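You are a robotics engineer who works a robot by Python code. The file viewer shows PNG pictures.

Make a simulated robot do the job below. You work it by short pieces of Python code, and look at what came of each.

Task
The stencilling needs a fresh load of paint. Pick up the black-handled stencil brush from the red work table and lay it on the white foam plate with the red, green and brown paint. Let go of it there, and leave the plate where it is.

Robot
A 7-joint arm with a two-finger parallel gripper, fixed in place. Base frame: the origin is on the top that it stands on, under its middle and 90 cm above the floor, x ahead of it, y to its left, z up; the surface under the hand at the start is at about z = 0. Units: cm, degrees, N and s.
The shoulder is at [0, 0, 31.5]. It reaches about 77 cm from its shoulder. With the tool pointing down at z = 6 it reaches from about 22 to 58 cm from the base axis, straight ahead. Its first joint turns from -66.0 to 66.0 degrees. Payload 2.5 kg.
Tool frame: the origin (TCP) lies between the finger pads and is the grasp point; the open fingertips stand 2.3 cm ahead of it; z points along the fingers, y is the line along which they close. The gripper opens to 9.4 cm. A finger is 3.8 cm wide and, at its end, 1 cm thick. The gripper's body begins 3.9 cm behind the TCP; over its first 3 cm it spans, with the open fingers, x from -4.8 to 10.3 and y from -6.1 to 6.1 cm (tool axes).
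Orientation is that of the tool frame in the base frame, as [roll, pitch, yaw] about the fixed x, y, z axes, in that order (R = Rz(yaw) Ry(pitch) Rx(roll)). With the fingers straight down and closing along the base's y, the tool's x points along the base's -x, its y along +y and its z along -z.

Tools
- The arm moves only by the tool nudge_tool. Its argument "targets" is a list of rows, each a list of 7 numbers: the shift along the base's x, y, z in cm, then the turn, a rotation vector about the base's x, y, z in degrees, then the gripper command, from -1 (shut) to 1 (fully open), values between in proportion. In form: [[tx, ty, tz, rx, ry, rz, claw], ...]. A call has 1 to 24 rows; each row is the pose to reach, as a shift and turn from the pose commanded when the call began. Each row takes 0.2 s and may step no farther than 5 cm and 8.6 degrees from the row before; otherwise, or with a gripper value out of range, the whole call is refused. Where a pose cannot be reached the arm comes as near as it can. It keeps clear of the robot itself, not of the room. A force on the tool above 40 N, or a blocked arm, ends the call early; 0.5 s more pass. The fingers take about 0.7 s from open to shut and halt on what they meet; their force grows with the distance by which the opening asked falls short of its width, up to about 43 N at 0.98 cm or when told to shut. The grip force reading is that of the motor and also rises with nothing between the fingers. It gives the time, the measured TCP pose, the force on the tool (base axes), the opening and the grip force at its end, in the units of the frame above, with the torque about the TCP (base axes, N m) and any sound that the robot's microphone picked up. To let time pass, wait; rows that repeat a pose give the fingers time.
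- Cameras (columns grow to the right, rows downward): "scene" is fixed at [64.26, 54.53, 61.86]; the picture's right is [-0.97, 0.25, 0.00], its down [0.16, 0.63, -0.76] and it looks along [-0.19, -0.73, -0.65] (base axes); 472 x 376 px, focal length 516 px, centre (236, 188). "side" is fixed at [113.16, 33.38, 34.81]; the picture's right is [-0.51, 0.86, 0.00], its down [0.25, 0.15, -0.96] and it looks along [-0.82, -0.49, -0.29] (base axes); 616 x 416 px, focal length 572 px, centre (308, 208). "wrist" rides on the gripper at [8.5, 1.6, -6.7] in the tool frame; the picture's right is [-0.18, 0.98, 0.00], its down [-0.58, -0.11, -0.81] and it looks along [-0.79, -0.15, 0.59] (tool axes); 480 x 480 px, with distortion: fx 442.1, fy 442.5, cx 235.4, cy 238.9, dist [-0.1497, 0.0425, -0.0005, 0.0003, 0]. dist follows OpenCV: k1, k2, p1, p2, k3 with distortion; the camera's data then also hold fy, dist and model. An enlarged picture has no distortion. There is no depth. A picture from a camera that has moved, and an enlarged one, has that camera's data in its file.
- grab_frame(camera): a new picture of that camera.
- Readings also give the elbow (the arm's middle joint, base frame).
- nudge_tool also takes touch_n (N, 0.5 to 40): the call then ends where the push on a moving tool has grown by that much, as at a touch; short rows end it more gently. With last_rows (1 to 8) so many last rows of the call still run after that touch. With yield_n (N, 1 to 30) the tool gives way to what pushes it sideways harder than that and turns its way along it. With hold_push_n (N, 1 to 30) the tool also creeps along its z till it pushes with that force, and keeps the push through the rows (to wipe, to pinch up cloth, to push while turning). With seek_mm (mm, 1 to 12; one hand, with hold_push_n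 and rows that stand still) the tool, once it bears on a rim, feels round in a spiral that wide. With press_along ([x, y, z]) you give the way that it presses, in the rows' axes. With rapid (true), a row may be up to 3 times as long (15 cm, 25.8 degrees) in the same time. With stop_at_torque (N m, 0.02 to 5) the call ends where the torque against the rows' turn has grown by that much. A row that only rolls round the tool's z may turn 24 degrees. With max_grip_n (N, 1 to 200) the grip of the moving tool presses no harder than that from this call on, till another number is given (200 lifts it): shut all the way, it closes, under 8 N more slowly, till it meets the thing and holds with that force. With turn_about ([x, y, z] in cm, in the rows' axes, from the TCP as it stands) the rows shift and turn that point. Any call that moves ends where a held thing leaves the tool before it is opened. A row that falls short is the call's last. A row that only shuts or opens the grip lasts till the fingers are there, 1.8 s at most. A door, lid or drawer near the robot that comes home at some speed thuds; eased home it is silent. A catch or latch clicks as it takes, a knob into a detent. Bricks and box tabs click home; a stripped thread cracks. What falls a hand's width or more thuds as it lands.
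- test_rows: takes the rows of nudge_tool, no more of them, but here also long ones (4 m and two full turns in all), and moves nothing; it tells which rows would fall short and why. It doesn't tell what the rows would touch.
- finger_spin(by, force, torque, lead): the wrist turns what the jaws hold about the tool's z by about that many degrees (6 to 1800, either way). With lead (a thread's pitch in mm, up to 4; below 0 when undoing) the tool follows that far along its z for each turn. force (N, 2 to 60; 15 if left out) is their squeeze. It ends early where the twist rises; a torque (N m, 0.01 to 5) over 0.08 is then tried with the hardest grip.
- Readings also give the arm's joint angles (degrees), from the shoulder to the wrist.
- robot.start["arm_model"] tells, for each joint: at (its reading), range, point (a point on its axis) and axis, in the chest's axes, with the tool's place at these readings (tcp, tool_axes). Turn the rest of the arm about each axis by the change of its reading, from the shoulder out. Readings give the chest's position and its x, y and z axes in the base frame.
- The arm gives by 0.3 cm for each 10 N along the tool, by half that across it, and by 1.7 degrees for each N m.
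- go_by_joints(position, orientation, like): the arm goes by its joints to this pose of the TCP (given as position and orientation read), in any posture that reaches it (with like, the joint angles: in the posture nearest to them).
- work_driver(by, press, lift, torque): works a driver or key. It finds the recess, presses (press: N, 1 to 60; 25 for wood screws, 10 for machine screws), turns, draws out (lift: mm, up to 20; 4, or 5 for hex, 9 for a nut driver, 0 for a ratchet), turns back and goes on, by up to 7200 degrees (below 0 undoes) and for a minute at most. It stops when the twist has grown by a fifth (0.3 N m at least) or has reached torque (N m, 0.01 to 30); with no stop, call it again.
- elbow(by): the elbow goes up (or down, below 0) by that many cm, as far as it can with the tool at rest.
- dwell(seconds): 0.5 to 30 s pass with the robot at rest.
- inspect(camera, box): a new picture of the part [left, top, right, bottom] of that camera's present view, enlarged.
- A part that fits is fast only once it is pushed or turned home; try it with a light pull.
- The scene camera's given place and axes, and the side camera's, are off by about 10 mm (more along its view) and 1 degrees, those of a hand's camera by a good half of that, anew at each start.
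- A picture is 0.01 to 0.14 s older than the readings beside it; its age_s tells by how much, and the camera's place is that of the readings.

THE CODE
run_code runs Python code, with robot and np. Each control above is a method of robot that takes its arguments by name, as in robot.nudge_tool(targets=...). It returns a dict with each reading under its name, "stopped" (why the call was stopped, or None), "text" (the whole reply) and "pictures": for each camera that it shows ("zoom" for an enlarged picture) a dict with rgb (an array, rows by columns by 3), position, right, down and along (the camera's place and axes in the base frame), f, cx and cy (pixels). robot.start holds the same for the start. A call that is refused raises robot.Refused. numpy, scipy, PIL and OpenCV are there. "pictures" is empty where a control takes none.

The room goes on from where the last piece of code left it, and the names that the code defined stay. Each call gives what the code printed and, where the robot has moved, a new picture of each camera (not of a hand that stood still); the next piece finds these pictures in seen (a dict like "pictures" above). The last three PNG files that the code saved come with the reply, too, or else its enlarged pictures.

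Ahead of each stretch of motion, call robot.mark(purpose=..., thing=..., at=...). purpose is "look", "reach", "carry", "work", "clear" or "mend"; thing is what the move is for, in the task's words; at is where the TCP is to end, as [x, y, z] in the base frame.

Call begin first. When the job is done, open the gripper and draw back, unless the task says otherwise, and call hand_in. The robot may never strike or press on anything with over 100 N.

Request:
begin()

```text
The code runs in /workdir/runs/start0.
t: 0.0
position: [31.2, 11.13, 22.8]
orientation: [180.0, 0.0, -180.0]
force: [-0.5, 0.0, -1.1]
moment: [-0.03, 0.03, 0.03]
opening: 9.37
gripper_force: 0.1
joint angles: [-17.1, 15.2, 2.8, 121.3, -1.1, 43.6, 20.6]
elbow: [9.78, 3.07, 59.72]
chest position: [0.01, 0.01, 31.47]
chest axes: [[1.0, 0.0004, 0.0], [-0.0004, 1.0, 0.0], [0.0, 0.0, 1.0]]
at 0 s; pictures: scene, wrist, side
```

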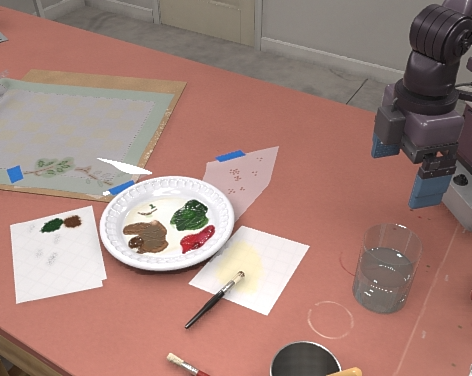

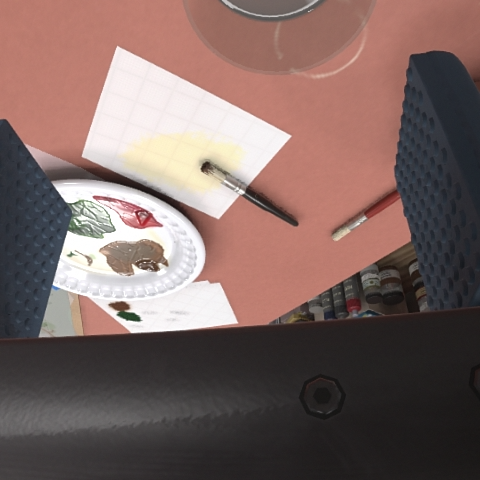

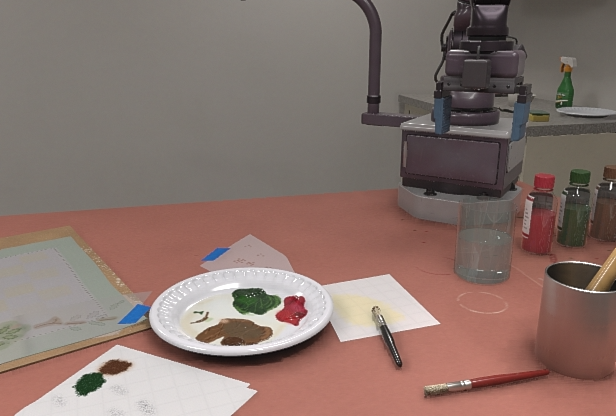

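```python
from PIL import Image
print(robot.start.keys())
for k,v in robot.start['pictures'].items():
    print(k,{a:(b if a!='rgb' else b.shape) for a,b in v.items()})
print(robot.start['arm_model'])
Z={}
Z['sc']=robot.inspect(camera='scene',box=[170,250,270,340])['pictures']['zoom']
Z['si']=robot.inspect(camera='side',box=[340,290,430,380])['pictures']['zoom']
Z['wr']=robot.inspect(camera='wrist',box=[185,135,315,245])['pictures']['zoom']
for k,v in Z.items():
    print(k,{a:(b if a!='rgb' else b.shape) for a,b in v.items()})
    Image.fromarray(v['rgb']).save(k+'.png')
```

```text
dict_keys(['stopped', 'text', 't', 'position', 'orientation', 'force', 'moment', 'opening', 'gripper_force', 'joint angles', 'elbow', 'chest position', 'chest axes', 'pictures', 'arm_model'])
scene {'position': array([64.26, 54.53, 61.86]), 'right': array([-0.9686,  0.2485,  0.    ]), 'down': array([ 0.162 ,  0.6314, -0.7583]), 'along': array([-0.1884, -0.7345, -0.6519]), 'f': 516.5, 'cx': 236.0, 'cy': 188.0, 'age_s': 0.024, 'rgb': (376, 472, 3)}
wrist {'position': array([22.48, 12.7 , 29.55]), 'right': array([ 1.838e-01,  9.830e-01, -9.000e-04]), 'down': array([ 0.5808, -0.1078,  0.8069]), 'along': array([ 0.793 , -0.1489, -0.5907]), 'f': 442.1, 'cx': 235.4, 'cy': 238.9, 'fy': 442.5, 'dist': array([-0.1497,  0.0425, -0.0005,  0.0003,  0.    ]), 'model': 'radial', 'age_s': 0.033, 'rgb': (480, 480, 3)}
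side {'position': array([113.16,  33.38,  34.81]), 'right': array([-0.5144,  0.8575,  0.    ]), 'down': array([ 0.2493,  0.1495, -0.9568]), 'along': array([-0.8205, -0.4922, -0.2907]), 'f': 571.5, 'cx': 308.0, 'cy': 208.0, 'age_s': 0.047, 'rgb': (416, 616, 3)}
{'at': [-17.11, 15.15, 2.84, 121.3, -1.07, 43.57, 20.61], 'range': [[-64.0, 64.0], [-84.0, 118.0], [-147.0, 147.0], [2.0, 147.0], [-164.0, 164.0], [-115.0, 115.0], [-172.0, 172.0]], 'point': [[0.0, 0.0, -11.5], [0.0, 0.0, 0.0], [2.25, 0.69, 8.69], [9.97, 3.21, 28.24], [18.04, 6.19, 23.17], [31.2, 11.15, 8.39], [31.2, 11.15, 1.99]], 'axis': [[0.0, 0.0, -1.0], [-0.2942, 0.9557, 0.0], [0.2498, 0.0769, 0.9652], [-0.3395, 0.9405, 0.0129], [0.645, 0.2428, -0.7246], [-0.3523, 0.9359, 0.0], [0.0, 0.0, -1.0]], 'slides': [False, False, False, False, False, False, False], 'tcp': [31.2, 11.15, -8.71], 'tool_axes': [[-1.0, -0.0004, 0.0], [-0.0004, 1.0, 0.0], [0.0, 0.0, -1.0]]}
sc {'position': array([64.26, 54.53, 61.86]), 'right': array([-0.9686,  0.2485,  0.    ]), 'down': array([ 0.162 ,  0.6314, -0.7583]), 'along': array([-0.1884, -0.7345, -0.6519]), 'f': 2157.9, 'cx': 302.8, 'cy': -259.0, 'age_s': 0.024, 'rgb': (376, 472, 3)}
si {'position': array([113.16,  33.38,  34.81]), 'right': array([-0.5144,  0.8575,  0.    ]), 'down': array([ 0.2493,  0.1495, -0.9568]), 'along': array([-0.8205, -0.4922, -0.2907]), 'f': 2641.5, 'cx': -47.9, 'cy': -379.0, 'age_s': 0.047, 'rgb': (416, 616, 3)}
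wr {'position': array([22.48, 12.7 , 29.55]), 'right': array([ 1.838e-01,  9.830e-01, -9.000e-04]), 'down': array([ 0.5808, -0.1078,  0.8069]), 'along': array([ 0.793 , -0.1489, -0.5907]), 'f': 1612.8, 'cx': 185.7, 'cy': 420.4, 'age_s': 0.033, 'rgb': (480, 480, 3)}
at 0 s; pictures: sc.png, si.png, wr.png
```

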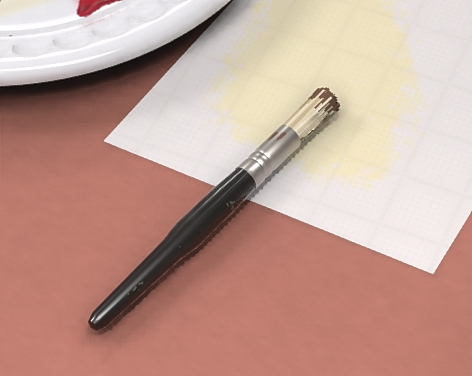

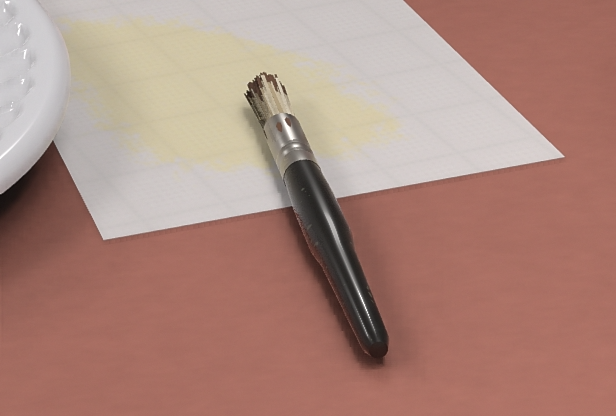

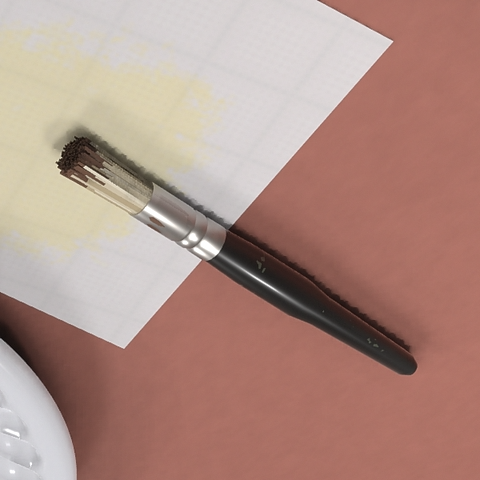

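```python
import cv2
def ray(c,u,v):
    if 'dist' in c and c.get('dist') is not None:
        K=np.array([[c['f'],0,c['cx']],[0,c.get('fy',c['f']),c['cy']],[0,0,1]])
        p=cv2.undistortPoints(np.array([[[u,v]]],float),K,np.array(c['dist']))[0,0]
        x,y=p
    else:
        x=(u-c['cx'])/c['f']; y=(v-c['cy'])/c['f']
    d=np.array(c['along'])+x*np.array(c['right'])+y*np.array(c['down'])
    return np.array(c['position'],float),d/np.linalg.norm(d)
def onz(c,u,v,z=0):
    o,d=ray(c,u,v); return o+d*(z-o[2])/d[2]
def tri(obs):
    A=np.zeros((3,3));b=np.zeros(3);R=[]
    for c,u,v in obs:
        o,d=ray(c,u,v);M=np.eye(3)-np.outer(d,d);A+=M;b+=M@o;R.append((o,M))
    p=np.linalg.solve(A,b)
    return p.round(2),[round(np.linalg.norm(M@(p-o)),2) for o,M in R]
def proj(c,p):
    q=np.array(p)-c['position'];x=q@c['right']/(q@c['along']);y=q@c['down']/(q@c['along'])
    if 'dist' in c:
        k1,k2,p1,p2,k3=c['dist'];r2=x*x+y*y;s=1+k1*r2+k2*r2*r2
        x,y=x*s+2*p1*x*y+p2*(r2+2*x*x),y*s+p1*(r2+2*y*y)+2*p2*x*y
    return np.array([c['cx']+c['f']*x,c['cy']+c.get('fy',c['f'])*y])
np.set_printoptions(precision=2,suppress=True)
pts={'tip':[(326,99),(264,82),(72,156)],'end':[(94,324),(378,352),(414,368)],'fer':[(246,179),(301,168),(216,246)],
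 'cA':[(104,141),(105,239),(125,348)],'cB':[(433,273),(564,157),(393,41)]}
for n,o in pts.items():
    ob=[(Z[k],)+uv for k,uv in zip(['sc','si','wr'],o)]
    print(n,tri(ob),[onz(*x,z=0 if n[0]=='c' else .7) for x in ob])
Z['psc']=robot.inspect(camera='scene',box=[90,160,245,285])['pictures']['zoom']
Z['psi']=robot.inspect(camera='side',box=[140,245,345,375])['pictures']['zoom']
Z['pwr']=robot.inspect(camera='wrist',box=[40,150,220,330])['pictures']['zoom']
for k in ['psc','psi','pwr']:
    Image.fromarray(Z[k]['rgb']).save(k+'.png')
```

```text
tip (array([50.26,  5.15,  0.36]), [np.float64(0.45), np.float64(0.77), np.float64(0.56)]) [array([50.74,  5.22,  0.7 ]), array([50.73,  6.19,  0.7 ]), array([49.81,  4.7 ,  0.7 ])]
end (array([60.56, 12.8 ,  0.1 ]), [np.float64(0.54), np.float64(0.92), np.float64(0.4)]) [array([60.63, 12.56,  0.7 ]), array([61.92, 14.19,  0.7 ]), array([59.89, 12.41,  0.7 ])]
fer (array([54.11,  8.06,  0.35]), [np.float64(0.35), np.float64(0.73), np.float64(0.47)]) [array([54.39,  8.01,  0.7 ]), array([54.77,  9.1 ,  0.7 ]), array([53.7 ,  7.65,  0.7 ])]
cA (array([58.66,  4.55, -0.42]), [np.float64(0.32), np.float64(0.77), np.float64(0.49)]) [array([58.86,  4.54,  0.  ]), array([59.58,  5.81,  0.  ]), array([58.31,  4.17, -0.  ])]
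cB (array([48.68, 13.3 , -0.33]), [np.float64(0.57), np.float64(0.96), np.float64(0.51)]) [array([49.  , 12.95,  0.  ]), array([49.33, 14.48,  0.  ]), array([48.22, 12.81,  0.  ])]
at 0 s; pictures: psc.png, psi.png, pwr.png
```

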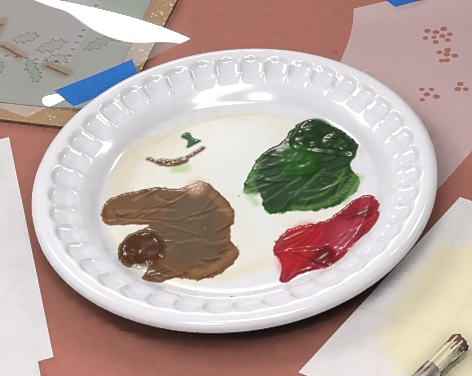

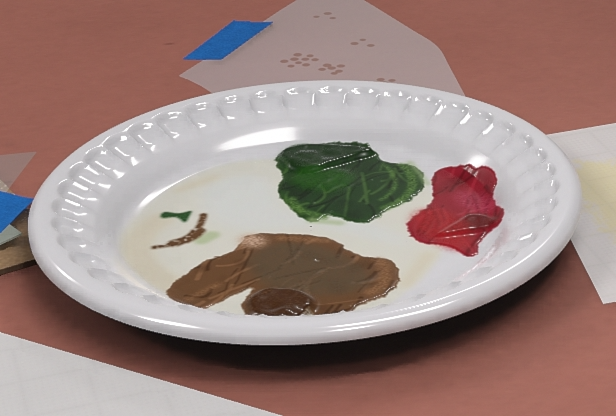

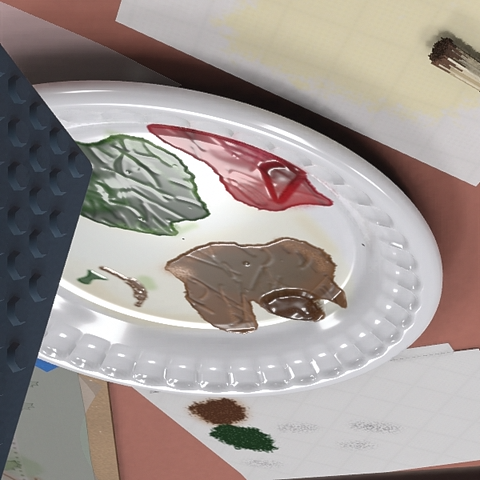

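```python
from scipy.optimize import least_squares
from scipy.spatial.transform import Rotation as Rot
Z['tsc']=robot.inspect(camera='scene',box=[180,215,320,325])['pictures']['zoom']
Z['tsi']=robot.inspect(camera='side',box=[310,260,460,360])['pictures']['zoom']
Z['twr']=robot.inspect(camera='wrist',box=[70,25,310,265])['pictures']['zoom']
for k in ['tsc','tsi','twr']:
    Image.fromarray(Z[k]['rgb']).save(k+'.png')
```

```text
at 0 s; pictures: tsc.png, tsi.png, twr.png
```

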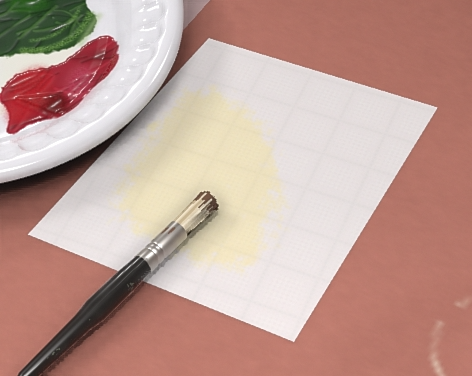

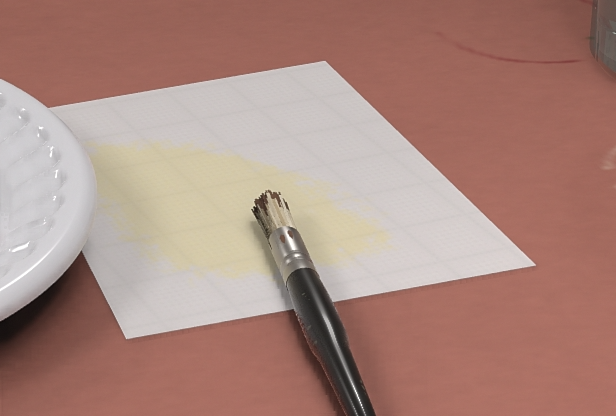

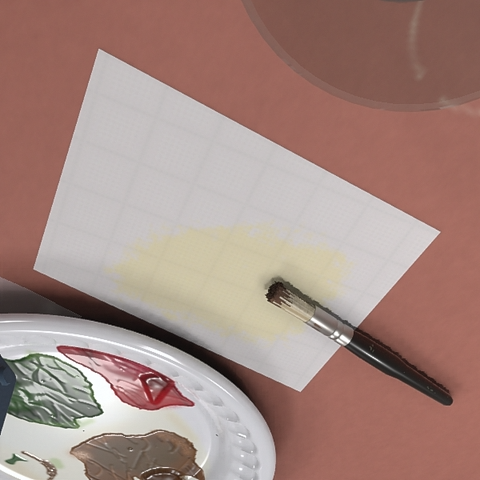

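```python
Z['gsc']=robot.inspect(camera='scene',box=[340,110,472,215])['pictures']['zoom']
Z['gsi']=robot.inspect(camera='side',box=[410,55,560,155])['pictures']['zoom']
Z['qsc']=robot.inspect(camera='scene',box=[0,195,140,310])['pictures']['zoom']
for k in ['gsc','gsi','qsc']:
    Image.fromarray(Z[k]['rgb']).save(k+'.png')
```

```text
at 0 s; pictures: gsc.png, gsi.png, qsc.png
```

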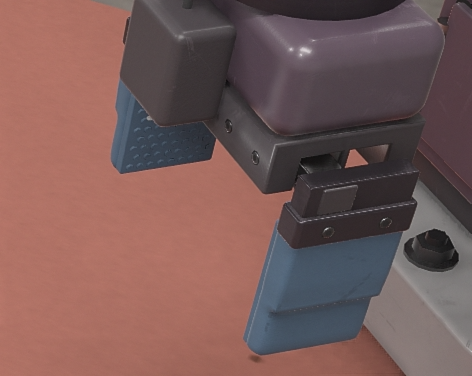

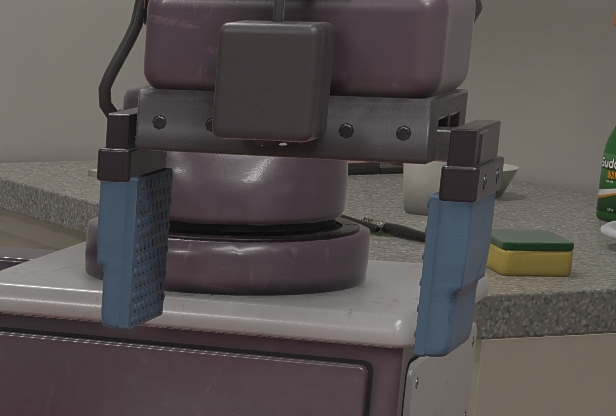

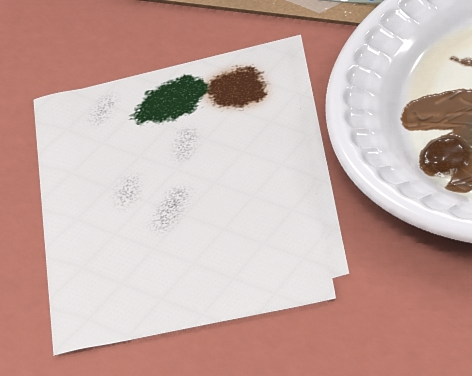

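```python
def adj(c,prm):
    R=Rot.from_rotvec(np.radians(prm[3:6])).as_matrix()
    d=dict(c); d['position']=c['position']+prm[:3]
    for k in('right','down','along'): d[k]=R@c[k]
    return d
cam_of=lambda k:{'sc':0,'si':1,'wr':2}[k[-2:]]
free={'tip':[('sc',326,99),('si',264,82),('wr',72,156)],'end':[('sc',94,324),('si',378,352),('wr',414,368)],
 'cA':[('sc',104,141),('si',105,239),('wr',125,348)],'cB':[('sc',433,273),('si',564,157),('wr',393,41)],
 'cC':[('tsc',437,107),('tsi',325,61),('twr',99,48)],'cD':[('tsc',210,39),('twr',33,269)],
 'gdot':[('psc',190,140),('psi',177,216),('pwr',91,277)],
 'bline':[('psc',147,159),('psi',152,247),('pwr',137,305)],
 'redtip':[('psc',282,281),('psi',471,256),('pwr',332,204)]}
y0=11.13;h=4.685
known=[('gsc',256,353,(33.1,y0+h+1,20.5)),('gsc',358,337,(29.3,y0+h+1,20.5)),('gsc',245,341,(33.1,y0+h,20.5)),('gsc',121,173,(33.1,y0-h,20.5)),('gsc',211,159,(29.3,y0-h,20.5)),('gsc',112,163,(33.1,y0-h-1,20.5)),
('gsi',103,325,(33.1,y0-h-1,20.5)),('gsi',130,328,(33.1,y0-h,20.5)),('gsi',162,314,(29.3,y0-h,20.5)),('gsi',415,354,(33.1,y0+h,20.5)),('gsi',446,356,(33.1,y0+h+1,20.5)),('gsi',470,338,(29.3,y0+h+1,20.5))]
names=list(free)
x0=np.r_[np.zeros(18),0,np.concatenate([tri([(Z[k],u,v) for k,u,v in free[n]])[0] for n in names])]
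def res(x):
    C=x[:18].reshape(3,6);zt=x[18];P=x[19:].reshape(-1,3);r=[]
    r+=list(C[0]/[1,1,1,.7,.7,.7])+list(C[1]/[1,1,1,.7,.7,.7])+list(C[2]/[.4,.4,.4,.4,.4,.4]);r.append(zt/.5)
    for n,p in zip(names,P):
        for k,u,v in free[n]:
            r+=list((proj(adj(Z[k],C[cam_of(k)]),p)-[u,v])/Z[k]['f']*500/(.4 if n[0]=='c' else .8))
        if n[0]=='c': r.append((p[2]-zt)/.03)
    for k,u,v,p in known:
        r+=list((proj(adj(Z[k],C[cam_of(k)]),p)-[u,v])/Z[k]['f']*500/1.)
    return np.array(r)
s=least_squares(res,x0);C=s.x[:18].reshape(3,6);print(C,s.x[18],s.cost)
P=dict(zip(names,s.x[19:].reshape(-1,3)));print(P)
A={k:adj(Z[k],C[cam_of(k)]) for k in Z}
rim={'psc':[(32,210),(60,133),(135,74),(250,49),(345,66),(415,117),(438,175),(410,250),(330,305),(215,333),(110,310),(50,260)],
'psi':[(28,228),(60,162),(150,110),(330,80),(470,99),(550,138),(582,195),(540,275),(430,325),(280,345),(130,325),(55,283)],
'pwr':[(100,81),(220,93),(330,138),(410,205),(443,285),(410,345),(330,381),(220,394),(110,382)]}
def rr(x):
    return [np.linalg.norm(onz(A[k],u,v,x[2])[:2]-x[:2])-x[3] for k in rim for u,v in rim[k]]
s2=least_squares(rr,[60,-7,2,11]);print('plate',s2.x,np.round(s2.fun,2))
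# top-down orthophoto
def ortho(c,z,xr=(44,76),yr=(-22,18),s=20):
    xs=np.arange(xr[1],xr[0],-1/s);ys=np.arange(yr[1],yr[0],-1/s)
    X,Y=np.meshgrid(xs,ys,indexing='ij');Q=np.stack([X,Y,np.full_like(X,z)],-1)
    uv=proj(c,Q)
    im=cv2.remap(c['rgb'],uv[0].astype('f4'),uv[1].astype('f4'),cv2.INTER_LINEAR)
    for x in range(xr[0],xr[1]):
        if x%5==0: cv2.line(im,(0,int((xr[1]-x)*s)),(im.shape[1],int((xr[1]-x)*s)),(0,0,255),1);cv2.putText(im,str(x),(0,int((xr[1]-x)*s)),0,.5,(255,255,0),1)
    for y in range(yr[0],yr[1]):
        if y%5==0: cv2.line(im,(int((yr[1]-y)*s),0),(int((yr[1]-y)*s),im.shape[0]),(0,0,255),1);cv2.putText(im,str(y),(int((yr[1]-y)*s),12),0,.5,(255,255,0),1)
    return im
Z['osc']=robot.inspect(camera='scene',box=[80,160,300,340])['pictures']['zoom'];A['osc']=adj(Z['osc'],C[0])
Image.fromarray(ortho(A['osc'],0.5)).save('o.png')
S=[adj(robot.start['pictures'][k],C[i]) for i,k in enumerate(['scene','side','wrist'])]
print('glass top',tri([(S[0],393,243),(S[1],487,199)]),'bottom',onz(S[0],380,290,0),'can top',tri([(S[0],306,365),(S[1],586,276)]))
```

```text
[[ 0.86  1.49  0.38 -0.57  0.49  0.14]
 [-1.29 -1.54 -0.55  0.03 -0.15  0.2 ]
 [ 0.96  0.13 -0.41  0.08 -0.15  0.1 ]] -0.21412455679788478 14.989879186675278
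{'tip': array([50.77,  4.96,  0.48]), 'end': array([61.05, 12.62,  0.27]), 'cA': array([59.21,  4.45, -0.21]), 'cB': array([49.14, 13.02, -0.21]), 'cC': array([38.22,  1.44, -0.22]), 'cD': array([47.89, -5.98, -0.22]), 'gdot': array([ 62.42, -14.45,  -0.11]), 'bline': array([ 65.06, -13.45,  -0.12]), 'redtip': array([59.02, -1.74,  0.01])}
plate [60.26 -8.99  1.5  11.55] [-0.15 -0.27 -0.06 -0.05 -0.17 -0.27 -0.13 -0.08 -0.21  0.11  0.   -0.12
 -0.15  0.    0.34  0.47  0.17  0.01 -0.11  0.25  0.33  0.31  0.23 -0.
 -0.07  0.11 -0.07 -0.24 -0.05  0.03 -0.19 -0.12  0.14]
glass top (array([31.95, 13.45, 11.47]), [np.float64(0.31), np.float64(0.31)]) bottom [31.2  12.86  0.  ] can top (array([49.61, 27.91, 10.08]), [np.float64(0.35), np.float64(0.35)])
at 0 s; pictures: o.png
```

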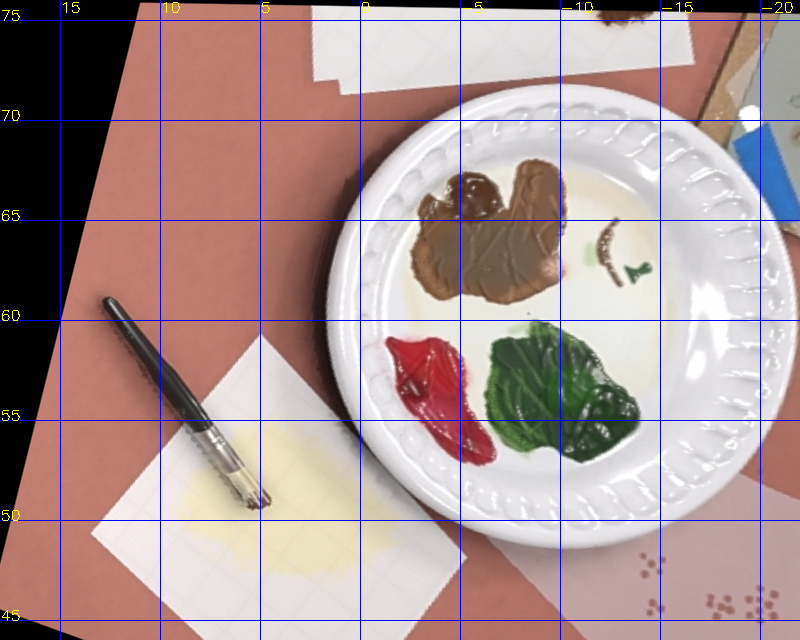

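```python
R0=Rot.from_matrix(np.diag([-1.,1,-1]))
def ori(yaw,t): return Rot.from_euler('z',yaw,degrees=True)*Rot.from_euler('y',-t,degrees=True)*R0
cmd={'p':np.array(robot.start['position'],float),'R':R0}
def row(p,R,g): return list(np.array(p)-cmd['p'])+list((R*cmd['R'].inv()).as_rotvec(degrees=True))+[float(g)]
for t in (0,12,15,18):
    rows=[row([55,8,9],ori(36.7,t),0),row([56,8.85,2.8],ori(36.7,t),0),row([56,8.85,9],ori(36.7,t),0),row([60.4,-11,8],ori(-28,t),0),row([60.4,-11,3.1],ori(-28,t),0)]
    print(t,robot.test_rows(targets=rows)['text'])
```

```text
0 would fall short: row 4, 5 (row 4: the arm is stretched; short by 4.0 cm and 12.0 degrees; no clear posture reaches the last pose from here; it does with the tool turned by [9.0, -29.0, 0.0] degrees about the base axes)
12 every row is in reach
15 every row is in reach
18 every row is in reach
at 0 s; pictures: scene, wrist, side
```

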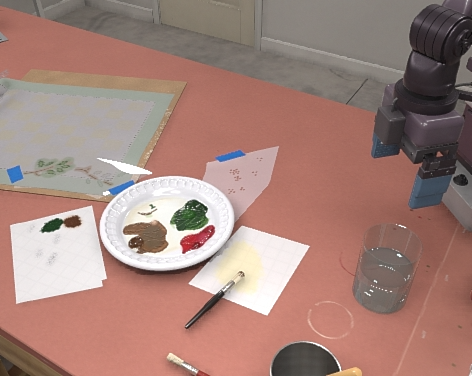

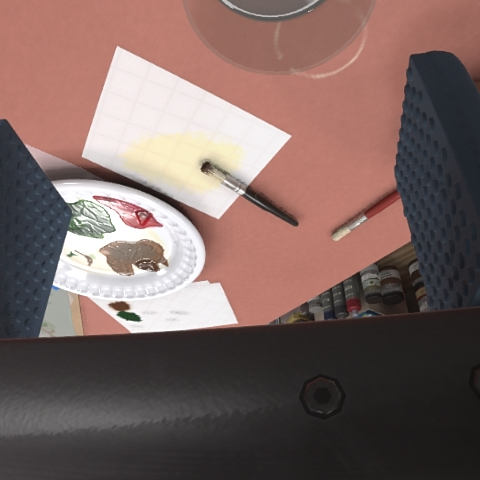

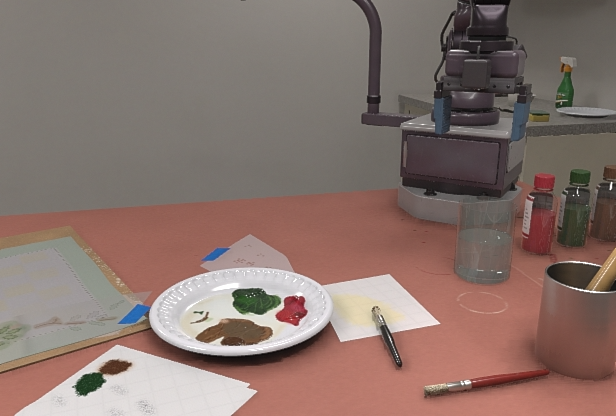

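```python
from scipy.spatial.transform import Slerp
from math import comb
def bez(P,s):
    P=np.array(P,float);n=len(P)-1
    return sum(comb(n,i)*(1-s)**(n-i)*s**i*P[i] for i in range(n+1))
def gval(w): return 2*w/9.4-1
def path(ctrl,R1,g0,g1,n,rs=(0,1)):
    P=[cmd['p']]+list(ctrl);ss=np.linspace(0,1,400);Q=np.array([bez(P,s) for s in ss])
    L=np.r_[0,np.cumsum(np.linalg.norm(np.diff(Q,axis=0),axis=1))];L/=L[-1]
    sl=Slerp([0,1],Rot.concatenate([cmd['R'],R1]));rows=[]
    for i in range(1,n+1):
        u=i/n;e=u*u*(3-2*u)
        rows.append(row(bez(P,np.interp(e,L,ss)),sl(np.clip((e-rs[0])/(rs[1]-rs[0]),0,1)),g0+(g1-g0)*e))
    return rows
def go(rows,**kw):
    r=robot.nudge_tool(targets=[[float(a) for a in x] for x in rows],**kw);print(r['text'])
    if r['stopped'] is None:
        cmd['p']=cmd['p']+np.array(rows[-1][:3]);cmd['R']=Rot.from_rotvec(rows[-1][3:6],degrees=True)*cmd['R']
    else:
        cmd['p']=np.array(r['position'],float);cmd['R']=Rot.from_euler('xyz',r['orientation'],degrees=True)
    return r
T=14
pre=[55.9,8.8,7.5]
rows=path([[54,9,23],pre],ori(36.7,T),1,gval(4.5),14)
print(np.array(rows));t=robot.test_rows(targets=rows)['text'];print(t)
if 'every row' in t:
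    robot.mark(purpose='reach',thing='black-handled stencil brush',at=[56.1,8.9,2.85])
    r1=go(rows)
```

```text
[[  0.47  -0.04   0.     0.07  -0.2    0.53   0.98]
 [  1.79  -0.17  -0.01   0.25  -0.75   2.02   0.94]
 [  3.81  -0.36  -0.08   0.53  -1.6    4.31   0.88]
 [  6.38  -0.6   -0.29   0.89  -2.68   7.24   0.79]
 [  9.36  -0.88  -0.73   1.31  -3.94  10.65   0.7 ]
 [ 12.55  -1.18  -1.51   1.76  -5.32  14.37   0.59]
 [ 15.76  -1.48  -2.74   2.24  -6.76  18.26   0.48]
 [ 18.7   -1.75  -4.49   2.72  -8.2   22.14   0.37]
 [ 21.12  -1.98  -6.72   3.18  -9.58  25.87   0.26]
 [ 22.83  -2.15  -9.2    3.59 -10.84  29.28   0.16]
 [ 23.87  -2.25 -11.58   3.95 -11.92  32.2    0.08]
 [ 24.4   -2.3  -13.53   4.24 -12.77  34.49   0.02]
 [ 24.64  -2.32 -14.83   4.42 -13.32  35.98  -0.03]
 [ 24.7   -2.33 -15.3    4.48 -13.52  36.51  -0.04]]
every row is in reach
t: 3.2
position: [55.97, 8.87, 7.52]
orientation: [-180.0, 13.9, -143.5]
force: [0.7, 0.2, 0.0]
moment: [0.04, 0.07, -0.02]
opening: 4.51
gripper_force: 0.1
joint angles: [-0.6, 66.0, 11.8, 65.1, -5.6, 37.6, -28.1]
elbow: [28.63, 0.68, 41.28]
joints allow a turn about the tool's z of: [230.0, -170.0]
chest position: [0.01, 0.01, 31.47]
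chest axes: [[1.0, 0.0, 0.0], [0.0, 1.0, 0.0], [0.0, 0.0, 1.0]]
at 3 s; pictures: scene, wrist, side
```

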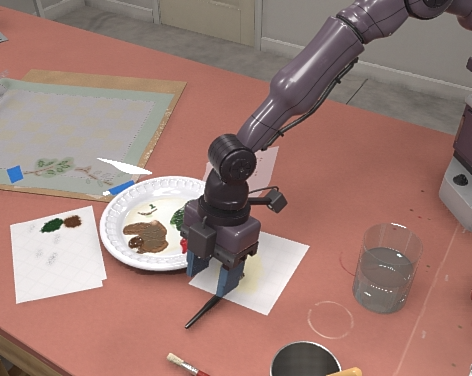

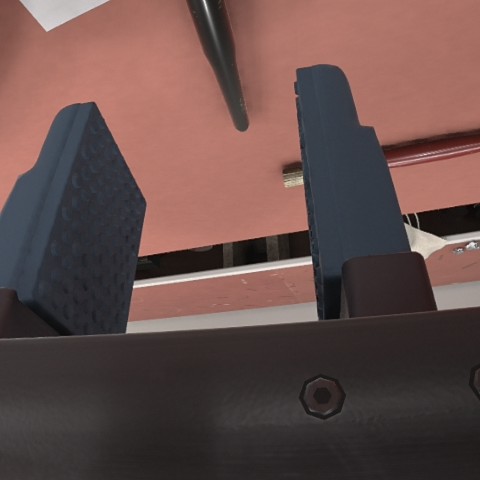

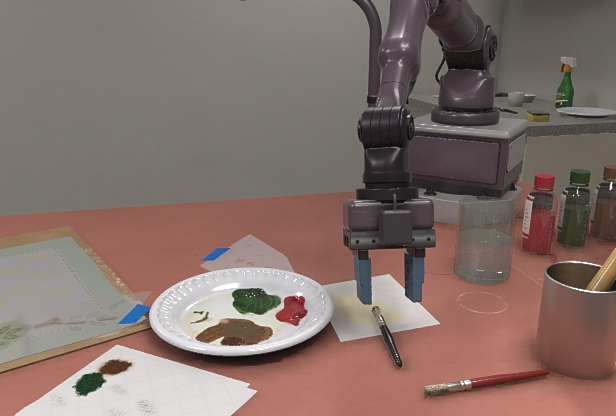

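```python
W1=seen['wrist']
Z['hsc']=robot.inspect(camera='scene',box=[170,245,270,335])['pictures']['zoom']
Z['hsi']=robot.inspect(camera='side',box=[330,270,450,372])['pictures']['zoom']
Z['hwr']=robot.inspect(camera='wrist',box=[20,0,360,340])['pictures']['zoom']
for k in ['hsc','hsi','hwr']:
    im=Image.fromarray(Z[k]['rgb']);im.resize((im.width*2,im.height*2),Image.LANCZOS).save(k+'.png')
```

```text
at 3 s; pictures: hsc.png, hsi.png, hwr.png
```

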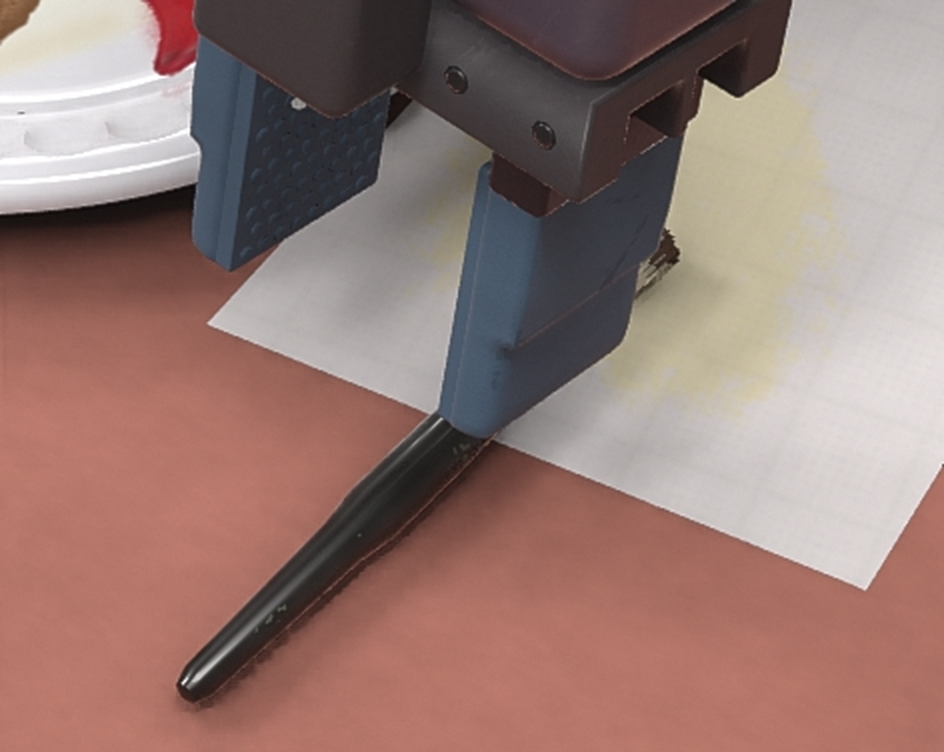

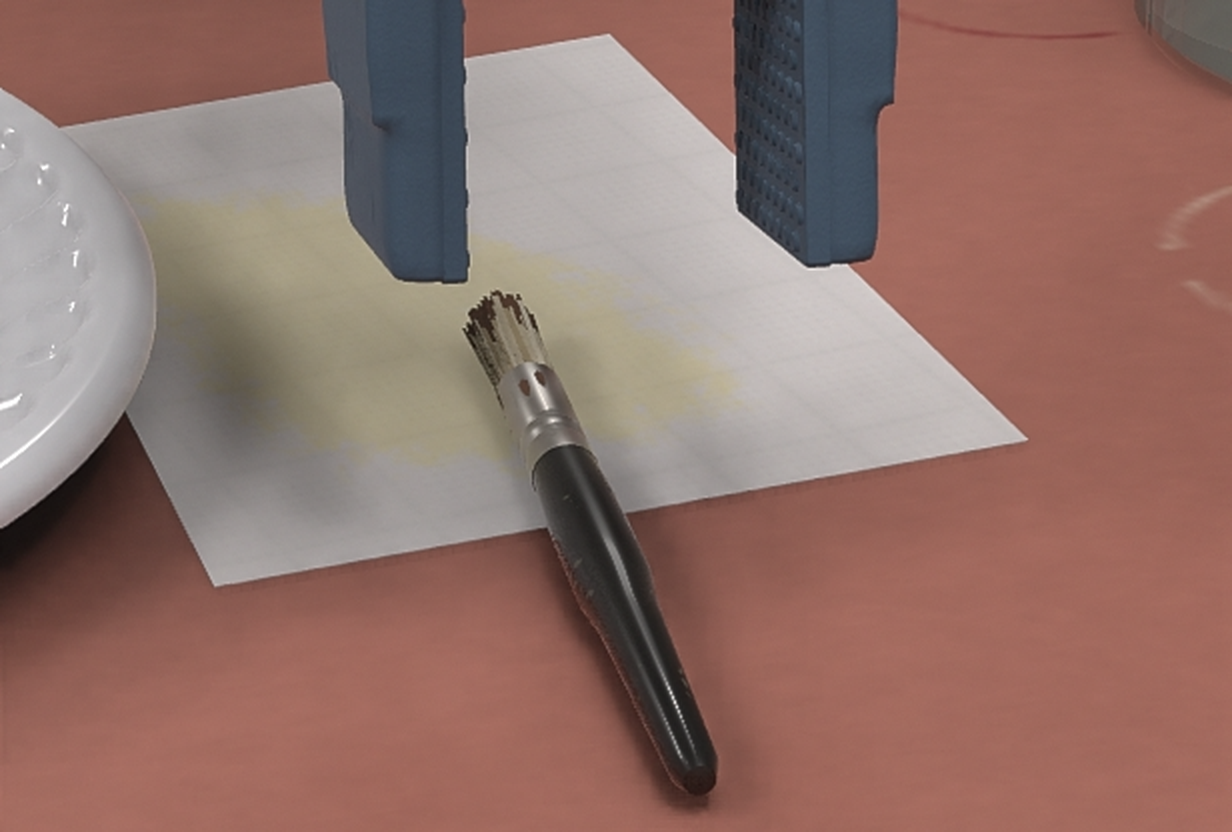

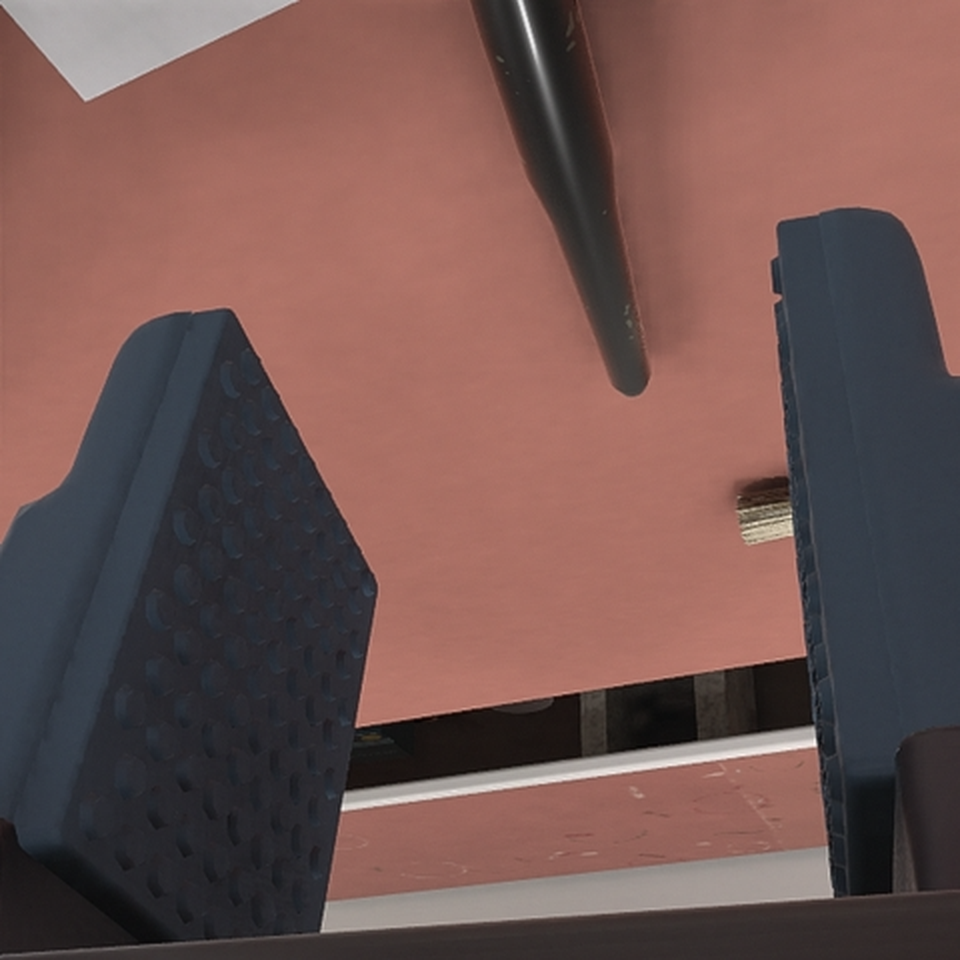

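```python
Rm1=Rot.from_euler('xyz',r1['orientation'],degrees=True);p1=np.array(r1['position'])
def adjw(c,prm,Rt):
    D=Rt*R0.inv();return adj(c,np.r_[D.apply(prm[:3]),D.apply(prm[3:])])
def cam(k,C): return adjw(Z[k],C[2],Rm1) if k=='hwr' else adj(Z[k],C[cam_of(k)])
free2={n:list(v) for n,v in free.items()}
free2['cA'].append(('hwr',43,50.5));free2['end'].append(('hwr',315.5,191))
fing=[('hsc',231,271,-1,-1),('hsc',377,181,1,-1),('hsc',438,414,-1,1),('hsi',468,282,-1,-1),('hsi',807,267,-1,1),('hsi',737,208,1,1),('hwr',231,308,1,-1),('hwr',379,586,-1,-1),('hwr',778,220,1,1)]
fing0=[('gsc',245,341,-1,1),('gsc',121,173,-1,-1),('gsc',211,159,1,-1),('gsi',130,328,-1,-1),('gsi',162,314,1,-1),('gsi',415,354,-1,1)]
def res2(x):
    C=x[:18].reshape(3,6);zt,hw,tz,dy=x[18:22];P=x[22:].reshape(-1,3);r=[]
    r+=list(C[0]/[1,1,1,.7,.7,.7])+list(C[1]/[1,1,1,.7,.7,.7])+list(C[2]/[.5,.5,.5,.5,.5,.5])+[zt/.5,(hw-1.85)/.15,(tz-2.3)/.05,dy/.1]
    for n,p in zip(names,P):
        for k,u,v in free2[n]:
            r+=list((proj(cam(k,C),p)-[u,v])/Z[k]['f']*500/(.4 if n[0]=='c' else .8)/(3 if k=='hwr' else 1))
        if n[0]=='c': r.append((p[2]-zt)/.03)
    for k,u,v,sx,sy in fing:
        p=p1+Rm1.apply([sx*hw,sy*(4.51/2+dy),tz]);r+=list((proj(cam(k,C),p)-[u/2,v/2])/Z[k]['f']*500/(2.5 if k=='hwr' else .6))
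    for k,u,v,sx,sy in fing0:
        p=np.array(robot.start['position'])+R0.apply([sx*hw,sy*(9.37/2+dy),tz]);r+=list((proj(cam(k,C),p)-[u,v])/Z[k]['f']*500/.8)
    return np.array(r)
s3=least_squares(res2,np.r_[s.x[:19],1.85,2.3,0,s.x[19:]]);C=s3.x[:18].reshape(3,6);print(C,s3.x[18:22],s3.cost)
P=dict(zip(names,s3.x[22:].reshape(-1,3)));print(P)
A={k:cam(k,C) for k in Z}
print('fer',tri([(A[k],)+uv for k,uv in zip(['sc','si','wr'],[(246,179),(301,174),(216,246)])]))
d=P['end']-P['tip'];print(np.linalg.norm(d),np.degrees(np.arctan2(d[1],d[0])))
for u,v in [(470,0),(582,0),(524,170),(612,155)]: print(onz(A['hwr'],u/2,v/2,s3.x[18]+.65))
s2=least_squares(rr,[60,-7,2,11]);print('plate',s2.x)
Image.fromarray(ortho(A['osc'],0.3)).save('o.png')
```

```text
[[ 0.42  1.41  0.73 -0.34  0.17  0.38]
 [-1.49 -1.48 -0.24  0.24 -0.28  0.27]
 [ 1.25  0.44 -0.59 -0.19 -0.36  0.13]] [0.   1.86 2.29 0.09] 13.044137635092826
{'tip': array([50.93,  5.2 ,  0.69]), 'end': array([61.13, 12.79,  0.47]), 'cA': array([59.35,  4.7 ,  0.01]), 'cB': array([49.27, 13.2 ,  0.01]), 'cC': array([38.49,  1.72, -0.01]), 'cD': array([48.12, -5.67, -0.  ]), 'gdot': array([ 62.62, -14.1 ,   0.12]), 'bline': array([ 65.25, -13.11,   0.12]), 'redtip': array([59.19, -1.46,  0.22])}
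fer (array([54.79,  8.08,  0.63]), [np.float64(0.05), np.float64(0.07), np.float64(0.03)])
12.714201603059072 36.678998420150236
[55.82  8.19  0.65]
[55.34  9.24  0.65]
[57.66  9.54  0.65]
[57.02 10.42  0.65]
plate [60.46 -8.66  1.71 11.48]
at 3 s; pictures: o.png
```

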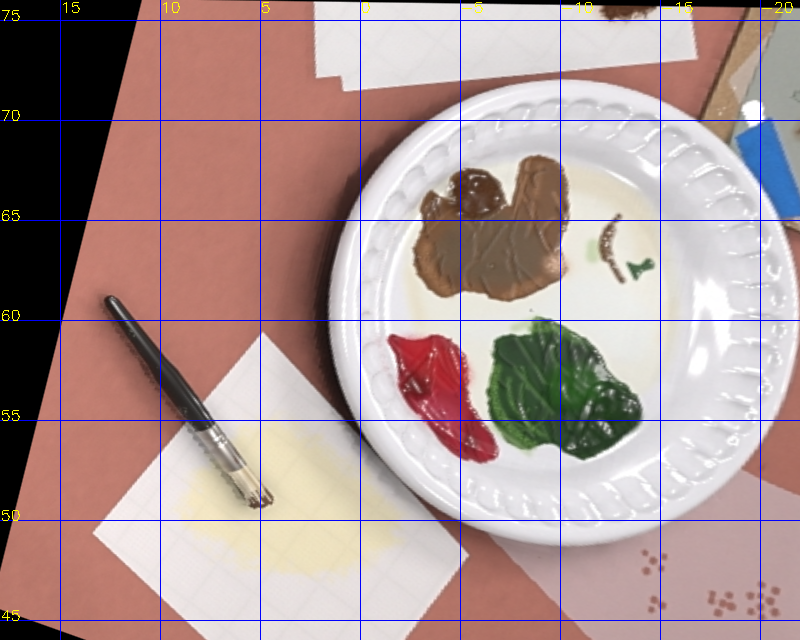

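```python
gp=[56.35,9.25,2.83]
robot.mark(purpose='reach',thing='black-handled stencil brush',at=gp)
r2=go(path([gp],ori(36.7,T),gval(4.5),gval(3.6),6),touch_n=6)
if r2['stopped'] is None:
    r3=go([[0,0,0,0,0,0,-1]],max_grip_n=18)
    Z['ksi']=robot.inspect(camera='side',box=[330,280,450,382])['pictures']['zoom']
```

```text
t: 5.9
position: [56.38, 9.22, 2.81]
orientation: [179.9, 13.9, -143.1]
force: [0.0, -0.3, -0.4]
moment: [-0.03, -0.02, -0.03]
opening: 3.54
gripper_force: 0.1
joint angles: [-1.4, 73.8, 11.6, 59.0, -6.0, 36.1, -28.8]
elbow: [29.45, 1.5, 37.52]
joints allow a turn about the tool's z of: [230.0, -170.0]
chest position: [0.01, 0.01, 31.47]
chest axes: [[1.0, 0.0, 0.0], [0.0, 1.0, 0.0], [0.0, 0.0, 1.0]]
t: 7.8
position: [56.38, 9.22, 2.8]
orientation: [179.9, 13.9, -143.1]
force: [0.0, -0.2, -0.6]
mean force: [-0.16, -0.12, 0.24]
moment: [0.03, 0.0, 0.0]
opening: 0.97
gripper_force: 25.8
joint angles: [-1.5, 73.8, 11.6, 59.0, -6.0, 36.1, -28.8]
elbow: [29.45, 1.5, 37.52]
joints allow a turn about the tool's z of: [230.0, -170.0]
chest position: [0.01, 0.01, 31.47]
chest axes: [[1.0, 0.0, 0.0], [0.0, 1.0, 0.0], [0.0, 0.0, 1.0]]
at 8 s; pictures: scene, wrist, side, 028_zoom.png
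```

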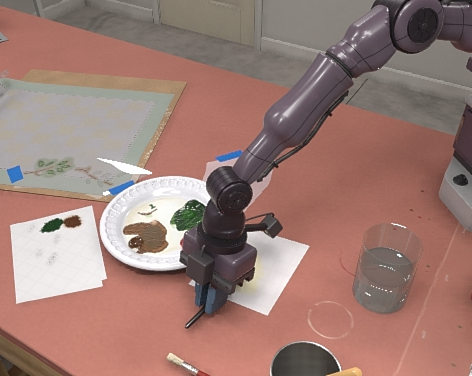

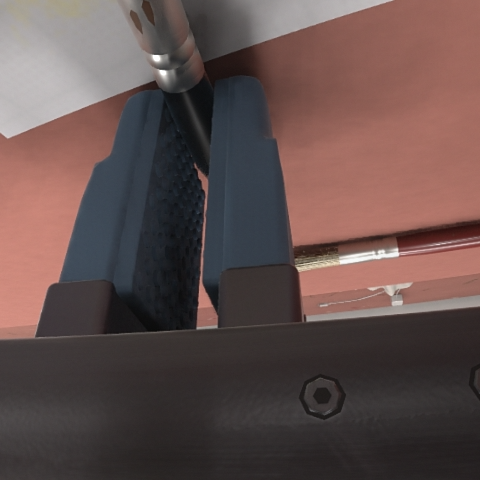

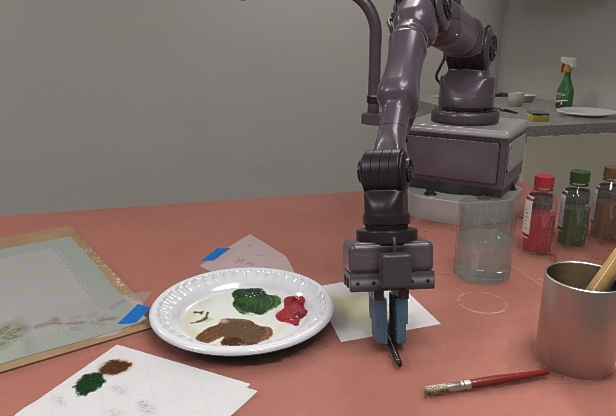

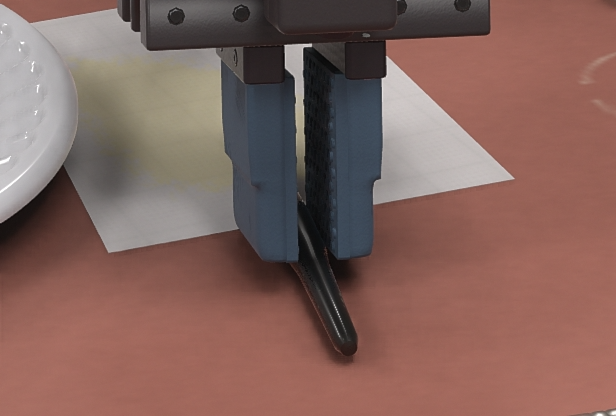

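```python
hov=[61.0,-11.1,5.0]
rows=path([[56.35,9.25,12.5],[59.8,-10.9,11.5],hov],ori(-30,T),-1,-1,16,rs=(0.07,0.95))
print(np.array(rows));t=robot.test_rows(targets=rows+[row([61,-11.1,3],ori(-30,T),-1)])['text'];print(t)
if 'every row' in t:
    robot.mark(purpose='carry',thing='black-handled stencil brush',at=[61.0,-11.1,3.05])
    r4=go(rows)
    Z['lsi']=robot.inspect(camera='side',box=[140,235,345,375])['pictures']['zoom']
    Z['lsc']=robot.inspect(camera='scene',box=[90,150,245,275])['pictures']['zoom']
```

```text
[[  0.    -0.01   0.3    0.     0.     0.    -1.  ]
 [  0.02  -0.1    1.14   0.     0.     0.    -1.  ]
 [  0.08  -0.48   2.39  -0.     0.    -1.69  -1.  ]
 [  0.24  -1.37   3.82  -0.    -0.    -6.54  -1.  ]
 [  0.5   -2.86   5.14   0.     0.   -12.27  -1.  ]
 [  0.86  -4.83   6.16   0.    -0.   -18.68  -1.  ]
 [  1.29  -7.1    6.81  -0.     0.   -25.52  -1.  ]
 [  1.76  -9.52   7.12  -0.    -0.   -32.59  -1.  ]
 [  2.25 -11.95   7.11   0.     0.   -39.66  -1.  ]
 [  2.75 -14.28   6.8   -0.     0.   -46.51  -1.  ]
 [  3.24 -16.39   6.22   0.    -0.   -52.91  -1.  ]
 [  3.7  -18.15   5.37  -0.    -0.   -58.65  -1.  ]
 [  4.11 -19.43   4.33  -0.    -0.   -63.49  -1.  ]
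 [  4.42 -20.12   3.26   0.     0.   -66.7   -1.  ]
 [  4.59 -20.33   2.46   0.     0.   -66.7   -1.  ]
 [  4.65 -20.35   2.17   0.     0.   -66.7   -1.  ]]
every row is in reach
t: 11.3
position: [61.04, -11.12, 5.09]
orientation: [180.0, 14.1, 150.1]
force: [0.4, -0.3, -0.2]
moment: [0.02, 0.01, -0.01]
opening: 0.97
gripper_force: 25.5
joint angles: [6.0, 82.5, -9.5, 34.9, 5.1, 49.8, 20.8]
elbow: [29.94, -3.48, 32.89]
joints allow a turn about the tool's z of: [160.0, -200.0]
chest position: [0.01, 0.01, 31.47]
chest axes: [[1.0, 0.0, 0.0], [0.0, 1.0, 0.0], [0.0, 0.0, 1.0]]
at 11 s; pictures: scene, wrist, side, 032_zoom.png, 033_zoom.png
```

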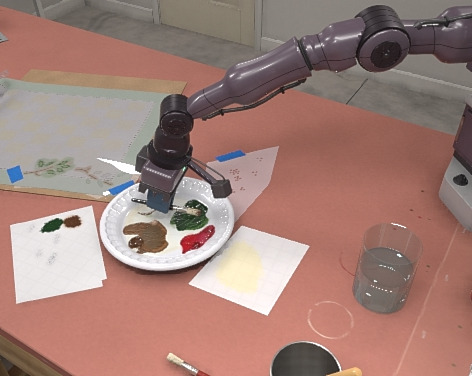

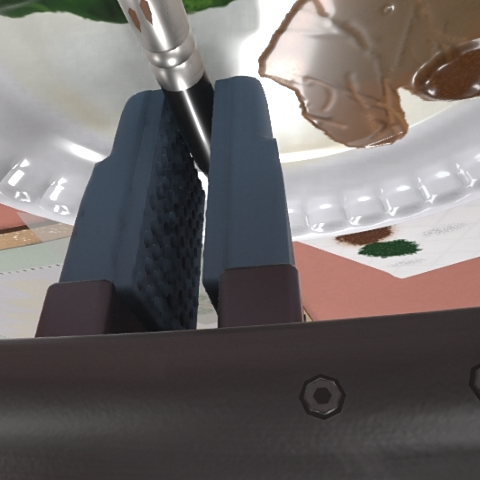

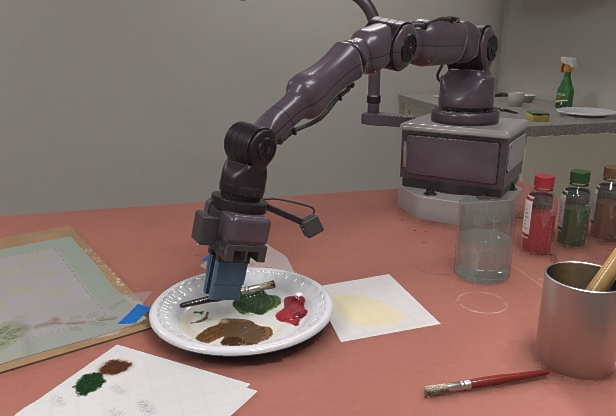

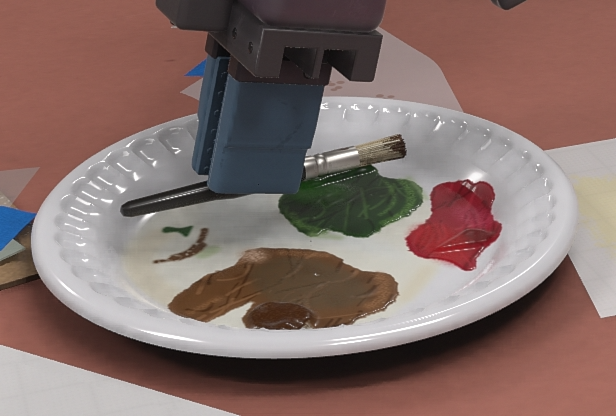

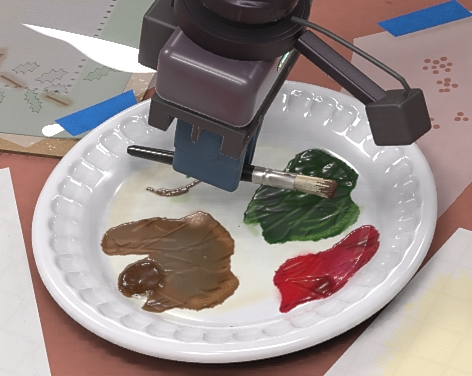

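```python
print(tri([(cam('lsi',C),403,146),(cam('lsc',C),335,190)]),tri([(cam('lsi',C),123,209),(cam('lsc',C),128,151)]))
robot.mark(purpose='carry',thing='black-handled stencil brush',at=[61.0,-11.1,2.95])
r5=go([[0,0,-d,0,0,0,-1] for d in (.4,.85,1.25,1.5,1.68,1.82,1.94,2.05)],touch_n=2)
Z['msi']=robot.inspect(camera='side',box=[165,265,305,360])['pictures']['zoom']
Z['msc']=robot.inspect(camera='scene',box=[90,150,245,275])['pictures']['zoom']
```

```text
(array([54.95, -7.63,  2.63]), [np.float64(0.02), np.float64(0.02)]) (array([ 65.98, -13.89,   2.61]), [np.float64(0.05), np.float64(0.05)])
t: 13.4
position: [60.88, -10.97, 3.22]
orientation: [180.0, 14.1, 150.1]
force: [0.5, 0.6, 0.1]
moment: [-0.03, -0.05, -0.01]
opening: 0.97
gripper_force: 25.0
joint angles: [6.3, 85.8, -9.5, 31.6, 5.1, 49.7, 21.1]
elbow: [29.74, -3.68, 31.05]
joints allow a turn about the tool's z of: [160.0, -200.0]
chest position: [0.01, 0.01, 31.47]
chest axes: [[1.0, 0.0, 0.0], [0.0, 1.0, 0.0], [0.0, 0.0, 1.0]]
stopped in row 8: the force on the tool changed by as much as was asked; the commanded pose now lies on the row's line, as far along as the tool got
at 13 s; pictures: scene, wrist, side, 036_zoom.png, 037_zoom.png
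```

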